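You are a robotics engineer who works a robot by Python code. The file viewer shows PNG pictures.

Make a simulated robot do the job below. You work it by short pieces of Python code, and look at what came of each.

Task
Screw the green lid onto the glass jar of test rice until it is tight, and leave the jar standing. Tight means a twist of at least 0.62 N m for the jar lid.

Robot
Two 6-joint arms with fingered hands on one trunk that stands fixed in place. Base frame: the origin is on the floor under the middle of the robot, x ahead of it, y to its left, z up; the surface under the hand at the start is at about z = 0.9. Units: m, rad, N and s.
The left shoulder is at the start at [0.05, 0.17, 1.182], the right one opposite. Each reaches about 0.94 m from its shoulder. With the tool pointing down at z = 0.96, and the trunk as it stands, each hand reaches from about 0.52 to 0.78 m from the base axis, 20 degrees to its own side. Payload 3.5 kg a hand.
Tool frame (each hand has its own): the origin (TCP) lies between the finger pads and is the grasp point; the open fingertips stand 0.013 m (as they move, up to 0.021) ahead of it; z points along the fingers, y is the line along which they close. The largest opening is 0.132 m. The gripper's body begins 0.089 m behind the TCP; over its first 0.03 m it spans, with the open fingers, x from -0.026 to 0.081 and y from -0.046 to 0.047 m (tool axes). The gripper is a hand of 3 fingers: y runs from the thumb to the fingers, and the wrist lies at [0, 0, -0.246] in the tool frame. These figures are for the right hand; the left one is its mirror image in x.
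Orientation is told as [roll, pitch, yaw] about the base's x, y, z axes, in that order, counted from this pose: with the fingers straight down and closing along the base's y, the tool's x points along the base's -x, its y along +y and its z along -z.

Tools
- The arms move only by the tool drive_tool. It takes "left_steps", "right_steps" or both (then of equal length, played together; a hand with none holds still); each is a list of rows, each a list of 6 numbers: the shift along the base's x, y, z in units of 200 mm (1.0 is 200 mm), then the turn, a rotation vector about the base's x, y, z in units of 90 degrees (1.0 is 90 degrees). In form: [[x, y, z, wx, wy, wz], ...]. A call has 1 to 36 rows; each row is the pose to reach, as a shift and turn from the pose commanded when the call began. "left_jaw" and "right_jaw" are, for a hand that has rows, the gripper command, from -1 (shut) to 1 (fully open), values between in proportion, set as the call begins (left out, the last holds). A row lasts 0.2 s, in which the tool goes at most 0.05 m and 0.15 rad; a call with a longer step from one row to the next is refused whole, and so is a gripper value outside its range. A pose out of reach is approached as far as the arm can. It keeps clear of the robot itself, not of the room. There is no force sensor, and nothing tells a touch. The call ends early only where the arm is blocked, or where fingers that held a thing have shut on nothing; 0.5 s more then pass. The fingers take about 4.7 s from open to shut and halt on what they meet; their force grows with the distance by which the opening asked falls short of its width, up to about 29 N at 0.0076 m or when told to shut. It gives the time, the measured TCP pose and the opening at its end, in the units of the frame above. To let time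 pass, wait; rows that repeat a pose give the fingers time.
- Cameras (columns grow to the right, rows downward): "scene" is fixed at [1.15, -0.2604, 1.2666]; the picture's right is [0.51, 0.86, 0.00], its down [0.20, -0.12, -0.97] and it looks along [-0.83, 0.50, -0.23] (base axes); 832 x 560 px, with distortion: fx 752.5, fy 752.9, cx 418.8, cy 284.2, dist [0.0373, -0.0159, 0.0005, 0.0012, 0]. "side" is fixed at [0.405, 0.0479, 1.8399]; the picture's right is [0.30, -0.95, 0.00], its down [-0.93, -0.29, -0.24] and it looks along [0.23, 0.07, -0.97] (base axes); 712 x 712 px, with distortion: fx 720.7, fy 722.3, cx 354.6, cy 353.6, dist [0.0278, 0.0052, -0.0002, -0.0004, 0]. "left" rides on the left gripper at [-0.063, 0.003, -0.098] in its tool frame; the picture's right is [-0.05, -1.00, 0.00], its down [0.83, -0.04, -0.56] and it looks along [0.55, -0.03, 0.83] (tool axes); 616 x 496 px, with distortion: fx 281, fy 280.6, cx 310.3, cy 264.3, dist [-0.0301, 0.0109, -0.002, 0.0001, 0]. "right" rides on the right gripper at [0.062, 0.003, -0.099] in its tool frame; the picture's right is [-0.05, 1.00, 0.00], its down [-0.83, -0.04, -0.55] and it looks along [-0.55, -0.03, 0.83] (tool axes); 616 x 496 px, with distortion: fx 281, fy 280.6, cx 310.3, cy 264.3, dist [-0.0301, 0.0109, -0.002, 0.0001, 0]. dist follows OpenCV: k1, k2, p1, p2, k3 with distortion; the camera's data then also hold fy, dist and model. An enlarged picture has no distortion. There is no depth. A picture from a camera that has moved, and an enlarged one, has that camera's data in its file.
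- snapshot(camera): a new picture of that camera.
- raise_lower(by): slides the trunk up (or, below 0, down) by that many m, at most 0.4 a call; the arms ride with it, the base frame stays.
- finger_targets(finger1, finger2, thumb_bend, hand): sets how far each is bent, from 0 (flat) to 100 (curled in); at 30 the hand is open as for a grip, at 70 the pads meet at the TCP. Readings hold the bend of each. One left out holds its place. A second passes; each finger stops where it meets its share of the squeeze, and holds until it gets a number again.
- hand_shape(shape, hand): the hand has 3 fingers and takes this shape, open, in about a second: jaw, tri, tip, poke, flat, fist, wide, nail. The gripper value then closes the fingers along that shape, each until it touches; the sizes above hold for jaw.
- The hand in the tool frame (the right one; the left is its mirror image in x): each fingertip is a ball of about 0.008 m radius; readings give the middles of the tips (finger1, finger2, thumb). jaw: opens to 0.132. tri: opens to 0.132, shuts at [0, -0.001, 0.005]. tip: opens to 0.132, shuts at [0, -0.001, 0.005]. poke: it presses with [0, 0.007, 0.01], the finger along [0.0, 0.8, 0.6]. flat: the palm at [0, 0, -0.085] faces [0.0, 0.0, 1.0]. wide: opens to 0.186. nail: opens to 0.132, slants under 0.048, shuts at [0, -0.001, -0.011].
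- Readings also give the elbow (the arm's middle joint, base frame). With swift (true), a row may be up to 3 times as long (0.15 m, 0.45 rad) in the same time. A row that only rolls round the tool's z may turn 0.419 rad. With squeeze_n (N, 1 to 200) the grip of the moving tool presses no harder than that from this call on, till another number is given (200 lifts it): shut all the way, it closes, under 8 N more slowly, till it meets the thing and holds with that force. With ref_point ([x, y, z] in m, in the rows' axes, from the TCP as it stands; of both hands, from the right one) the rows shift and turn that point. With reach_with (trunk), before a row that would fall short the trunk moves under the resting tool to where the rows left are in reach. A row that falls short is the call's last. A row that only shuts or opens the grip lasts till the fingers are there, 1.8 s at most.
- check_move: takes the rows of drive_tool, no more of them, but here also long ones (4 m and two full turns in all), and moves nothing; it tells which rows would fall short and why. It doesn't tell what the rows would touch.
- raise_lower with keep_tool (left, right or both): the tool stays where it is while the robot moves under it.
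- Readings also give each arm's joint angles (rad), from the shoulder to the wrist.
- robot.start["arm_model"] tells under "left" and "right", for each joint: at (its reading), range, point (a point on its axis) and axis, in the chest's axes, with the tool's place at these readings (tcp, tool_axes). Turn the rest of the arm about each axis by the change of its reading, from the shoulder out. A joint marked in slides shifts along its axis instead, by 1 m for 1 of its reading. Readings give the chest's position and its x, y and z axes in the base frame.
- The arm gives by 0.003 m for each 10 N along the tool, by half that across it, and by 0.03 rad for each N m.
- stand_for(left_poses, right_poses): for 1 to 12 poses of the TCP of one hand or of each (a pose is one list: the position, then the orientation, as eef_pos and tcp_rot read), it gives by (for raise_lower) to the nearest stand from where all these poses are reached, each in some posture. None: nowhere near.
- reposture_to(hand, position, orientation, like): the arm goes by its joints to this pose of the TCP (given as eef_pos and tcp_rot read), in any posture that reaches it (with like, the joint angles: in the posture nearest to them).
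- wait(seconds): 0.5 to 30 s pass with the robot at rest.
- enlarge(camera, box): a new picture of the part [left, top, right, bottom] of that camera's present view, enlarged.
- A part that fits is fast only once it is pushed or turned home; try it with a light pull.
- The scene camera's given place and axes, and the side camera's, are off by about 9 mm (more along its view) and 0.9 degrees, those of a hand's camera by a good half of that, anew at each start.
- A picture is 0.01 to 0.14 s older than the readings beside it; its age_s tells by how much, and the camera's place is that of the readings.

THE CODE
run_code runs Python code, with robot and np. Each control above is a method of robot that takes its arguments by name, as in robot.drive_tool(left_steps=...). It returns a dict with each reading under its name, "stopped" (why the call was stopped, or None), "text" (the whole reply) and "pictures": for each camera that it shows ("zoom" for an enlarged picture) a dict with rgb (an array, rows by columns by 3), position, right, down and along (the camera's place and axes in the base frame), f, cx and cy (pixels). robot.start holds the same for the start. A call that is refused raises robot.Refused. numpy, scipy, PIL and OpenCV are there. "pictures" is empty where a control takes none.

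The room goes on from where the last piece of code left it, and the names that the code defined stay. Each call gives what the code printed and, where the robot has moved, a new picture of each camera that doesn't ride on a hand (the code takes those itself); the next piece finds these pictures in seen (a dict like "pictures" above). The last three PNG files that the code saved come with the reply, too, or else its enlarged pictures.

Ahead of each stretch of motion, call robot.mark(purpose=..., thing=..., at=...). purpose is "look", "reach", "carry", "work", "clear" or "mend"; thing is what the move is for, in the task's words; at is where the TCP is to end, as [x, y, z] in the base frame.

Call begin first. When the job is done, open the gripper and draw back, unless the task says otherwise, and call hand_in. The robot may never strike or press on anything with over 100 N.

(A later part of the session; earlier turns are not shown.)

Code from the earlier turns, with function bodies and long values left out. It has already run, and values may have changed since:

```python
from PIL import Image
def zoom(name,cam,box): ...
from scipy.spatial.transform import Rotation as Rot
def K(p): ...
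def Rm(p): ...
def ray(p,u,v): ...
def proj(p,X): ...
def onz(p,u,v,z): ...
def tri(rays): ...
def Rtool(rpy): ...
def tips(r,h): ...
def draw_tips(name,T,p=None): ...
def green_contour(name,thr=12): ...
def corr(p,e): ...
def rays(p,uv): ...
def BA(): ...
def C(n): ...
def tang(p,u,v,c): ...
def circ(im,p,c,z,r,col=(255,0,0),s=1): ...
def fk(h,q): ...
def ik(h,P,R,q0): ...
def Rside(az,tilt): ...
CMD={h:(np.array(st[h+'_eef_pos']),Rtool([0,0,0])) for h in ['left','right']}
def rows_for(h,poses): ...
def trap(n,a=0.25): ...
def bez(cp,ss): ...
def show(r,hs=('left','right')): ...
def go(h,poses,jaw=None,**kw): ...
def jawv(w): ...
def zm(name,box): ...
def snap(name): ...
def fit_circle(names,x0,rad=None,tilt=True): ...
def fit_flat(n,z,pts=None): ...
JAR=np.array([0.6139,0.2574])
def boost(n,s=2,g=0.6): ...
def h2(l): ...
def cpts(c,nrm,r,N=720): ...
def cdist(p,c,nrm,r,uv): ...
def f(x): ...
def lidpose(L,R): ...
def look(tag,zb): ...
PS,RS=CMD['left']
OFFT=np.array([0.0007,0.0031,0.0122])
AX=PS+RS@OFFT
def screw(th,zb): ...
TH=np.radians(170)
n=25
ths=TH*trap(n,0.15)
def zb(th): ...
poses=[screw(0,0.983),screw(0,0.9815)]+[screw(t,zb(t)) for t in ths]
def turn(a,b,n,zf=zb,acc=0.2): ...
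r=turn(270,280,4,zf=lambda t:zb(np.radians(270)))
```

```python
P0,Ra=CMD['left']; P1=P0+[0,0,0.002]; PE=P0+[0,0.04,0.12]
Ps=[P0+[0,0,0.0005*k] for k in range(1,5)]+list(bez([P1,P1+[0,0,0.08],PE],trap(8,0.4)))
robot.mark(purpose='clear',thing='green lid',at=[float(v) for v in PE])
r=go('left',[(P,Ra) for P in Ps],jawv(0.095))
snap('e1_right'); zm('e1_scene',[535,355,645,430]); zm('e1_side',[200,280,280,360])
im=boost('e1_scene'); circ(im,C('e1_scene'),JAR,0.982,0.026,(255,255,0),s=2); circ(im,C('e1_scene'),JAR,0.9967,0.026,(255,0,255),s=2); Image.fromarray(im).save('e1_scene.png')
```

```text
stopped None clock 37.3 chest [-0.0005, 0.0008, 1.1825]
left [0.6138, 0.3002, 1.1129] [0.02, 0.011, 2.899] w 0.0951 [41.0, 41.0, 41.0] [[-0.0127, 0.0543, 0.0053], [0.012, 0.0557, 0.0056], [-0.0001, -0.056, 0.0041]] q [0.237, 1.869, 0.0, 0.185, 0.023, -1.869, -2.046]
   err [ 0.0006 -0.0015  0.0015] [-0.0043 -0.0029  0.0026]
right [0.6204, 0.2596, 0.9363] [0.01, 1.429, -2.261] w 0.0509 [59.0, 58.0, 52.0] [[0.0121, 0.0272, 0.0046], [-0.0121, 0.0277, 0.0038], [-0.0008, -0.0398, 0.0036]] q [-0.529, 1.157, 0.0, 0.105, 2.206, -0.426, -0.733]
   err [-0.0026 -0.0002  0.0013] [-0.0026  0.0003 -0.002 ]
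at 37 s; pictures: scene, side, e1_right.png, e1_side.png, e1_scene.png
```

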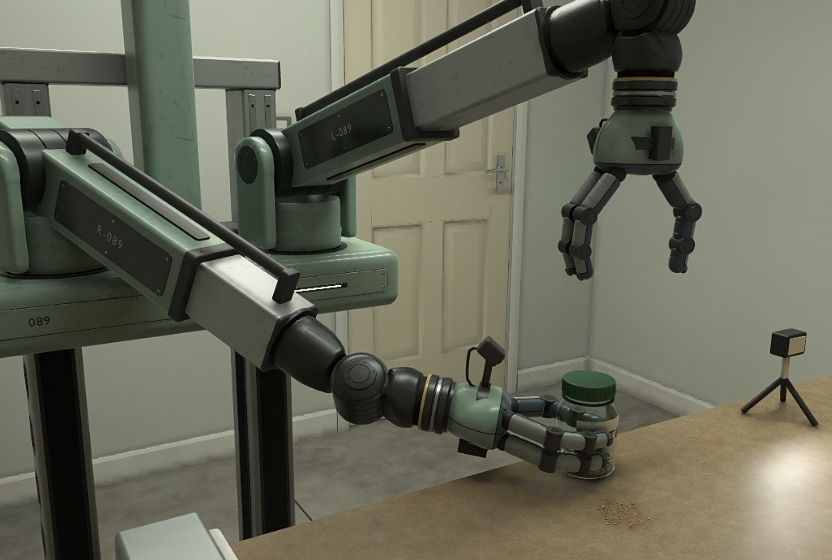

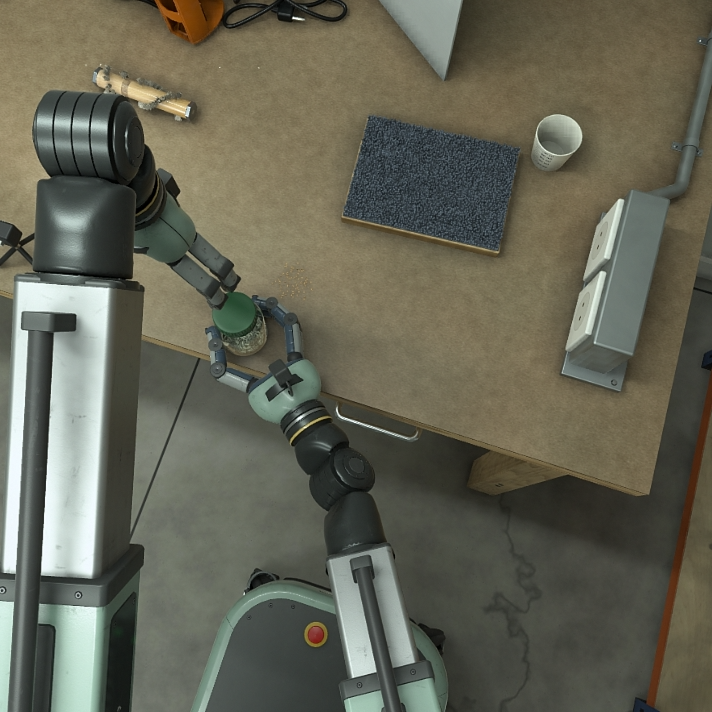

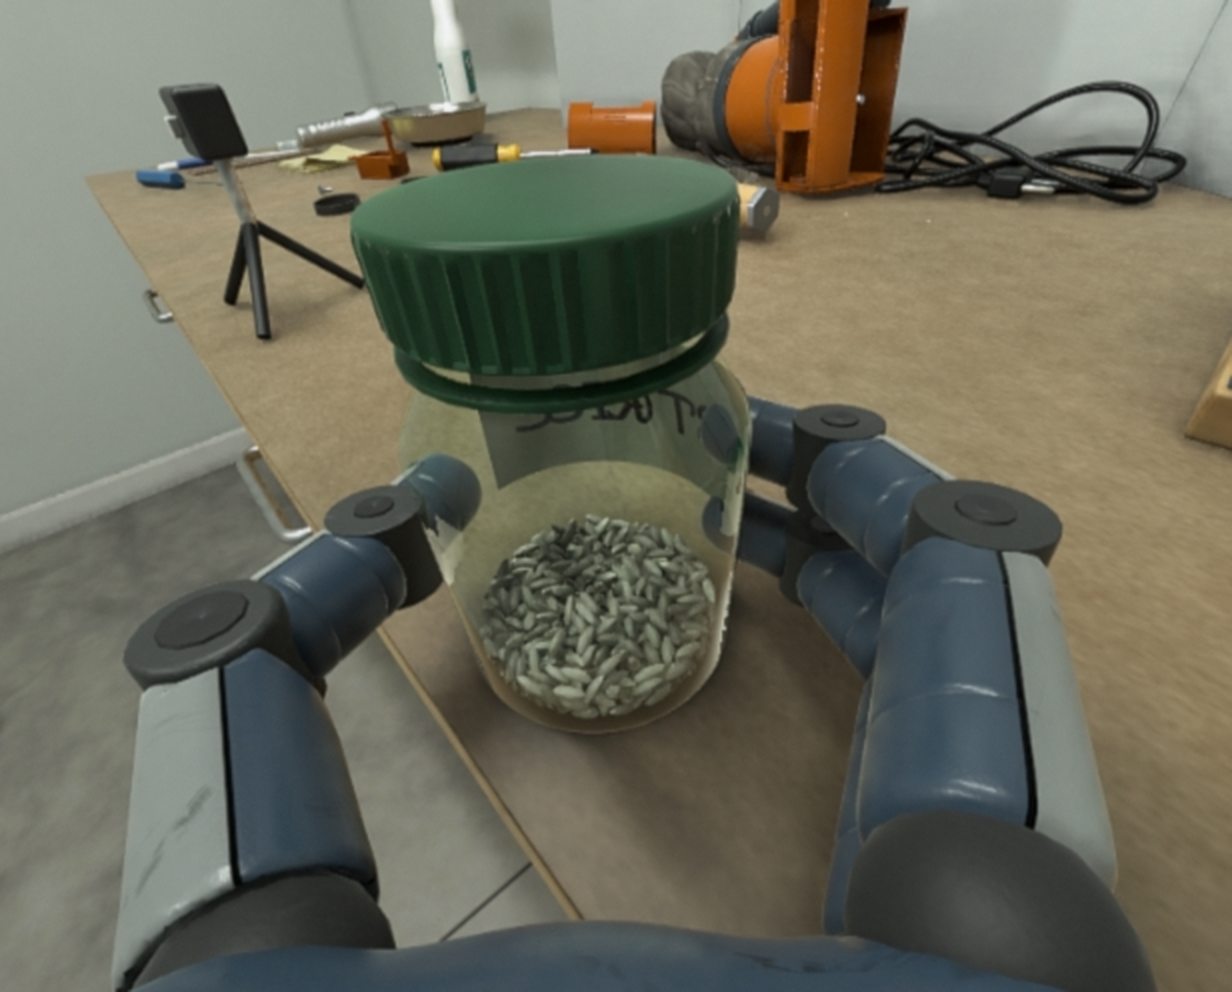

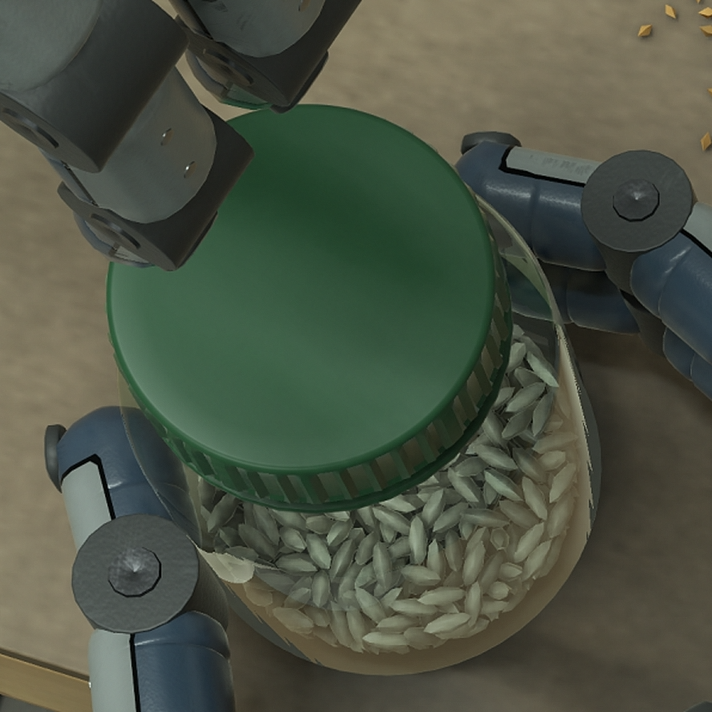

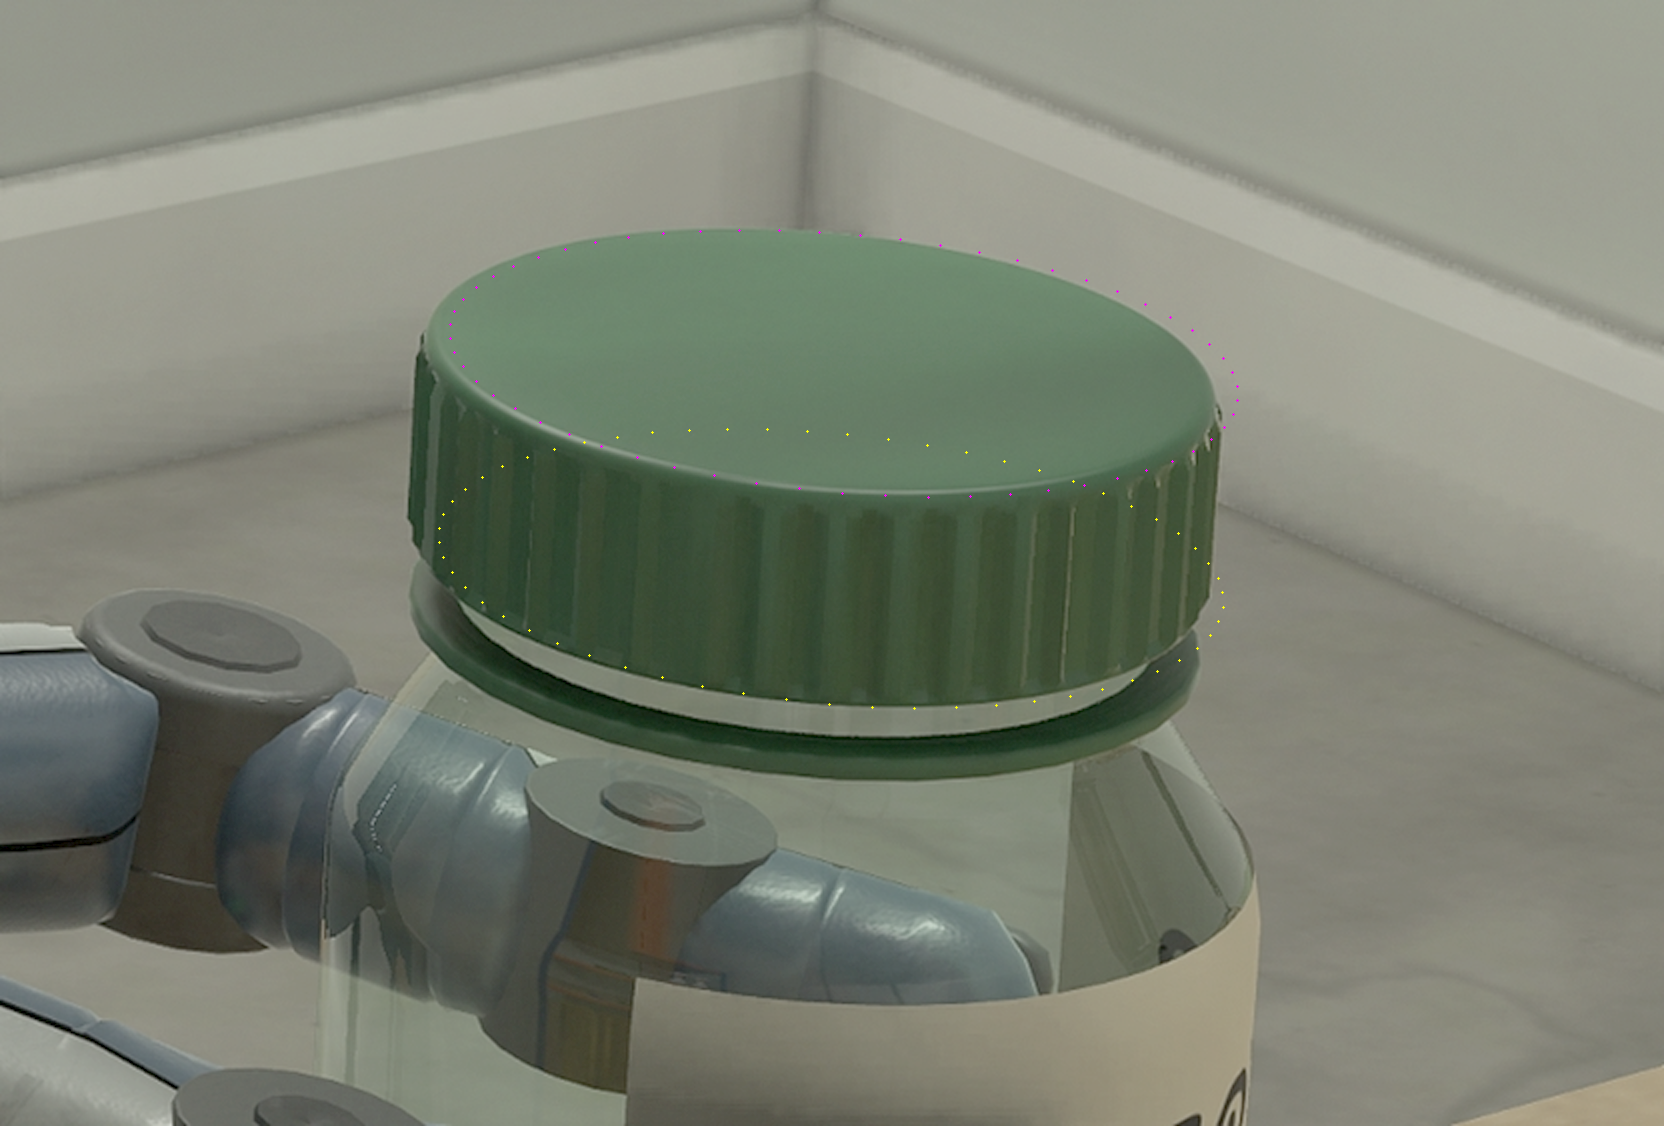

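```python
P0,Ra=CMD['right']; PE=P0-0.10*Ra[:,2]+0.02*Ra[:,1]+[0,0,0.015]
P1=P0-0.002*Ra[:,1]
Ps=list(bez([P0,P0-0.07*Ra[:,2]-0.006*Ra[:,1],PE],trap(9,0.45)))
poses=[(P,Ra) for P in Ps]
c=robot.check_move(right_steps=rows_for('right',poses)); print(c['text'])
if 'every row is in reach' in c['text']:
    robot.mark(purpose='clear',thing='glass jar of test rice',at=[float(v) for v in PE])
    r=go('right',[(P0,Ra)],jawv(0.105))
    if r['right_grip_width']>0.08:
        r=go('right',poses)
    snap('e2_right'); zm('e2_scene',[510,355,690,495]); zm('e2_side',[180,250,330,400])
```

```text
every row is in reach
right fingertips at the last pose, as now bent (base frame): [[0.597, 0.158, 0.976], [0.596, 0.155, 0.953], [0.546, 0.199, 0.965]]
stopped None clock 38.9 chest [-0.0005, 0.0008, 1.1825]
left [0.6137, 0.3003, 1.113] [0.02, 0.011, 2.899] w 0.0951 [41.0, 41.0, 41.0] [[-0.0127, 0.0543, 0.0053], [0.012, 0.0557, 0.0056], [-0.0001, -0.056, 0.0041]] q [0.237, 1.869, 0.0, 0.185, 0.023, -1.869, -2.046]
   err [ 0.0005 -0.0014  0.0016] [-0.0043 -0.0029  0.0026]
right [0.6203, 0.2596, 0.9364] [0.004, 1.428, -2.267] w 0.1045 [38.0, 38.0, 38.0] [[0.0115, 0.0601, 0.0058], [-0.0122, 0.0599, 0.0049], [-0.0003, -0.0614, 0.0041]] q [-0.529, 1.157, 0.0, 0.105, 2.206, -0.426, -0.731]
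   err [-0.0027 -0.0002  0.0014] [-0.0028  0.0016 -0.002 ]
stopped None clock 41.2 chest [-0.0006, 0.0006, 1.1825]
left [0.6137, 0.3002, 1.1131] [0.02, 0.011, 2.899] w 0.0951 [41.0, 41.0, 41.0] [[-0.0127, 0.0543, 0.0053], [0.012, 0.0557, 0.0056], [-0.0001, -0.056, 0.0041]] q [0.237, 1.869, 0.0, 0.185, 0.023, -1.869, -2.046]
   err [ 0.0005 -0.0015  0.0017] [-0.0043 -0.0029  0.0026]
right [0.5725, 0.1717, 0.9648] [-0.001, 1.43, -2.271] w 0.1045 [38.0, 38.0, 38.0] [[0.0115, 0.0601, 0.0058], [-0.0122, 0.0599, 0.0049], [-0.0003, -0.0614, 0.0041]] q [-0.398, 1.141, 0.0, 0.017, 2.056, -0.538, -0.621]
   err [-0.0022  0.0006  0.0009] [-0.0008  0.0009 -0.0011]
at 41 s; pictures: scene, side, e2_right.png, e2_scene.png, e2_side.png
```

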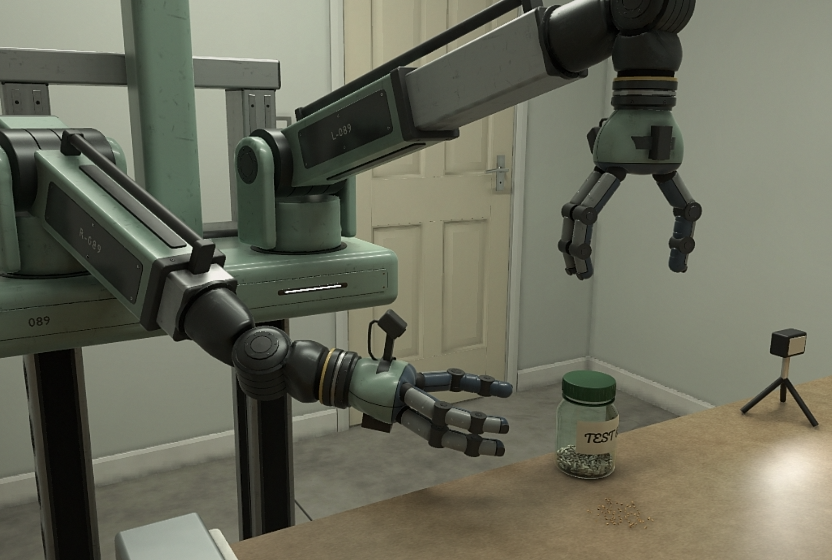

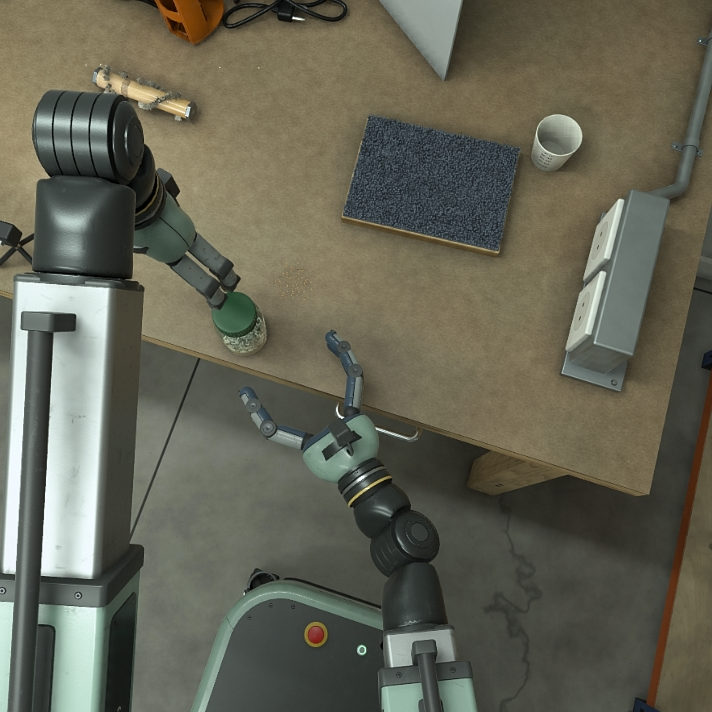

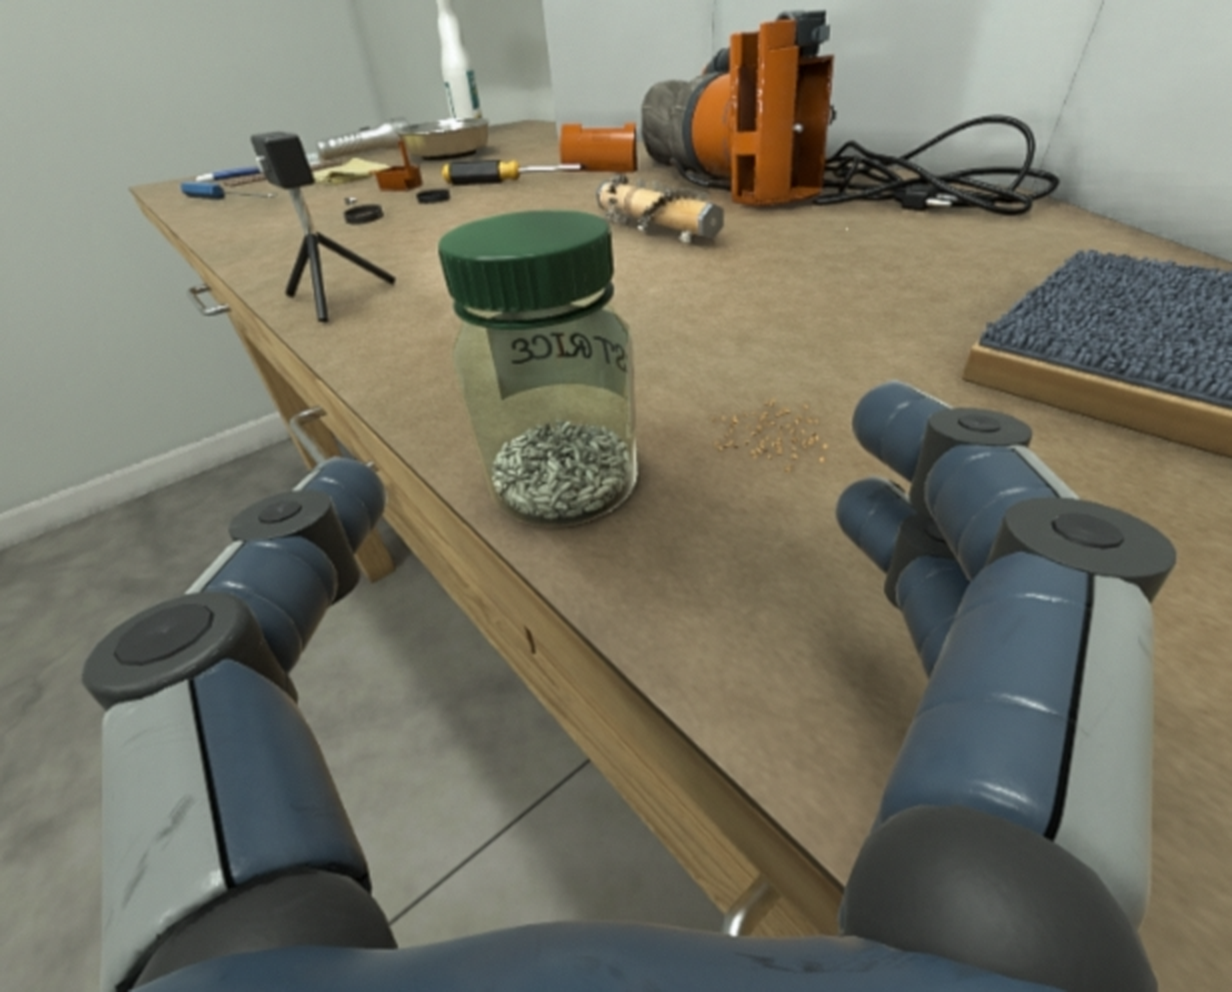

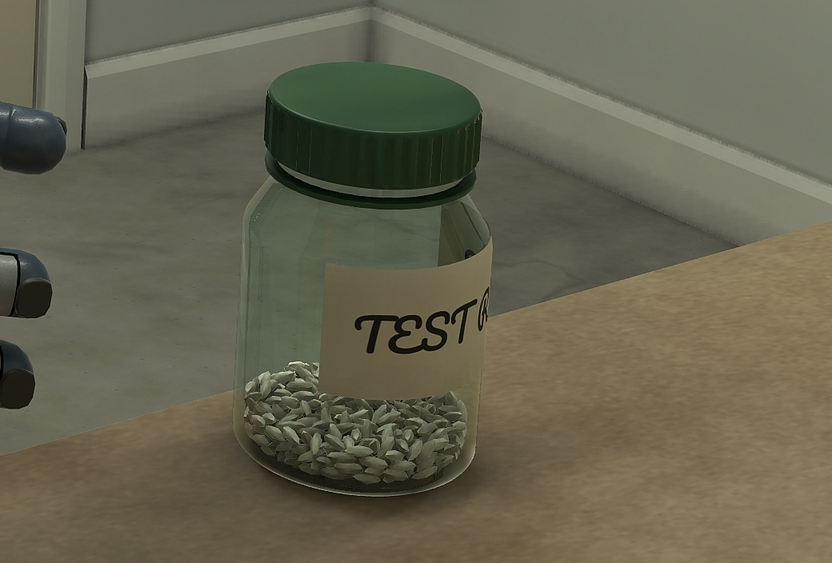

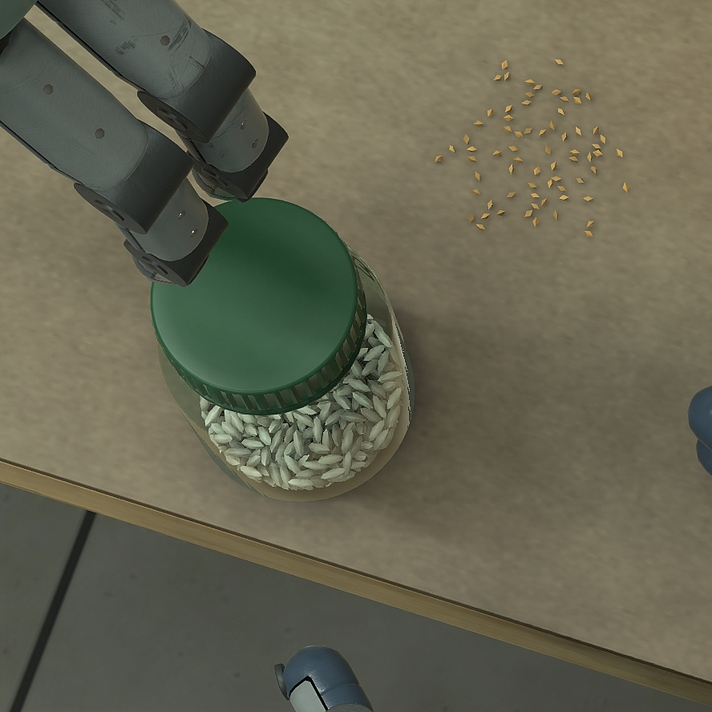

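Request:
hand_in()

```text
Handed in.
```

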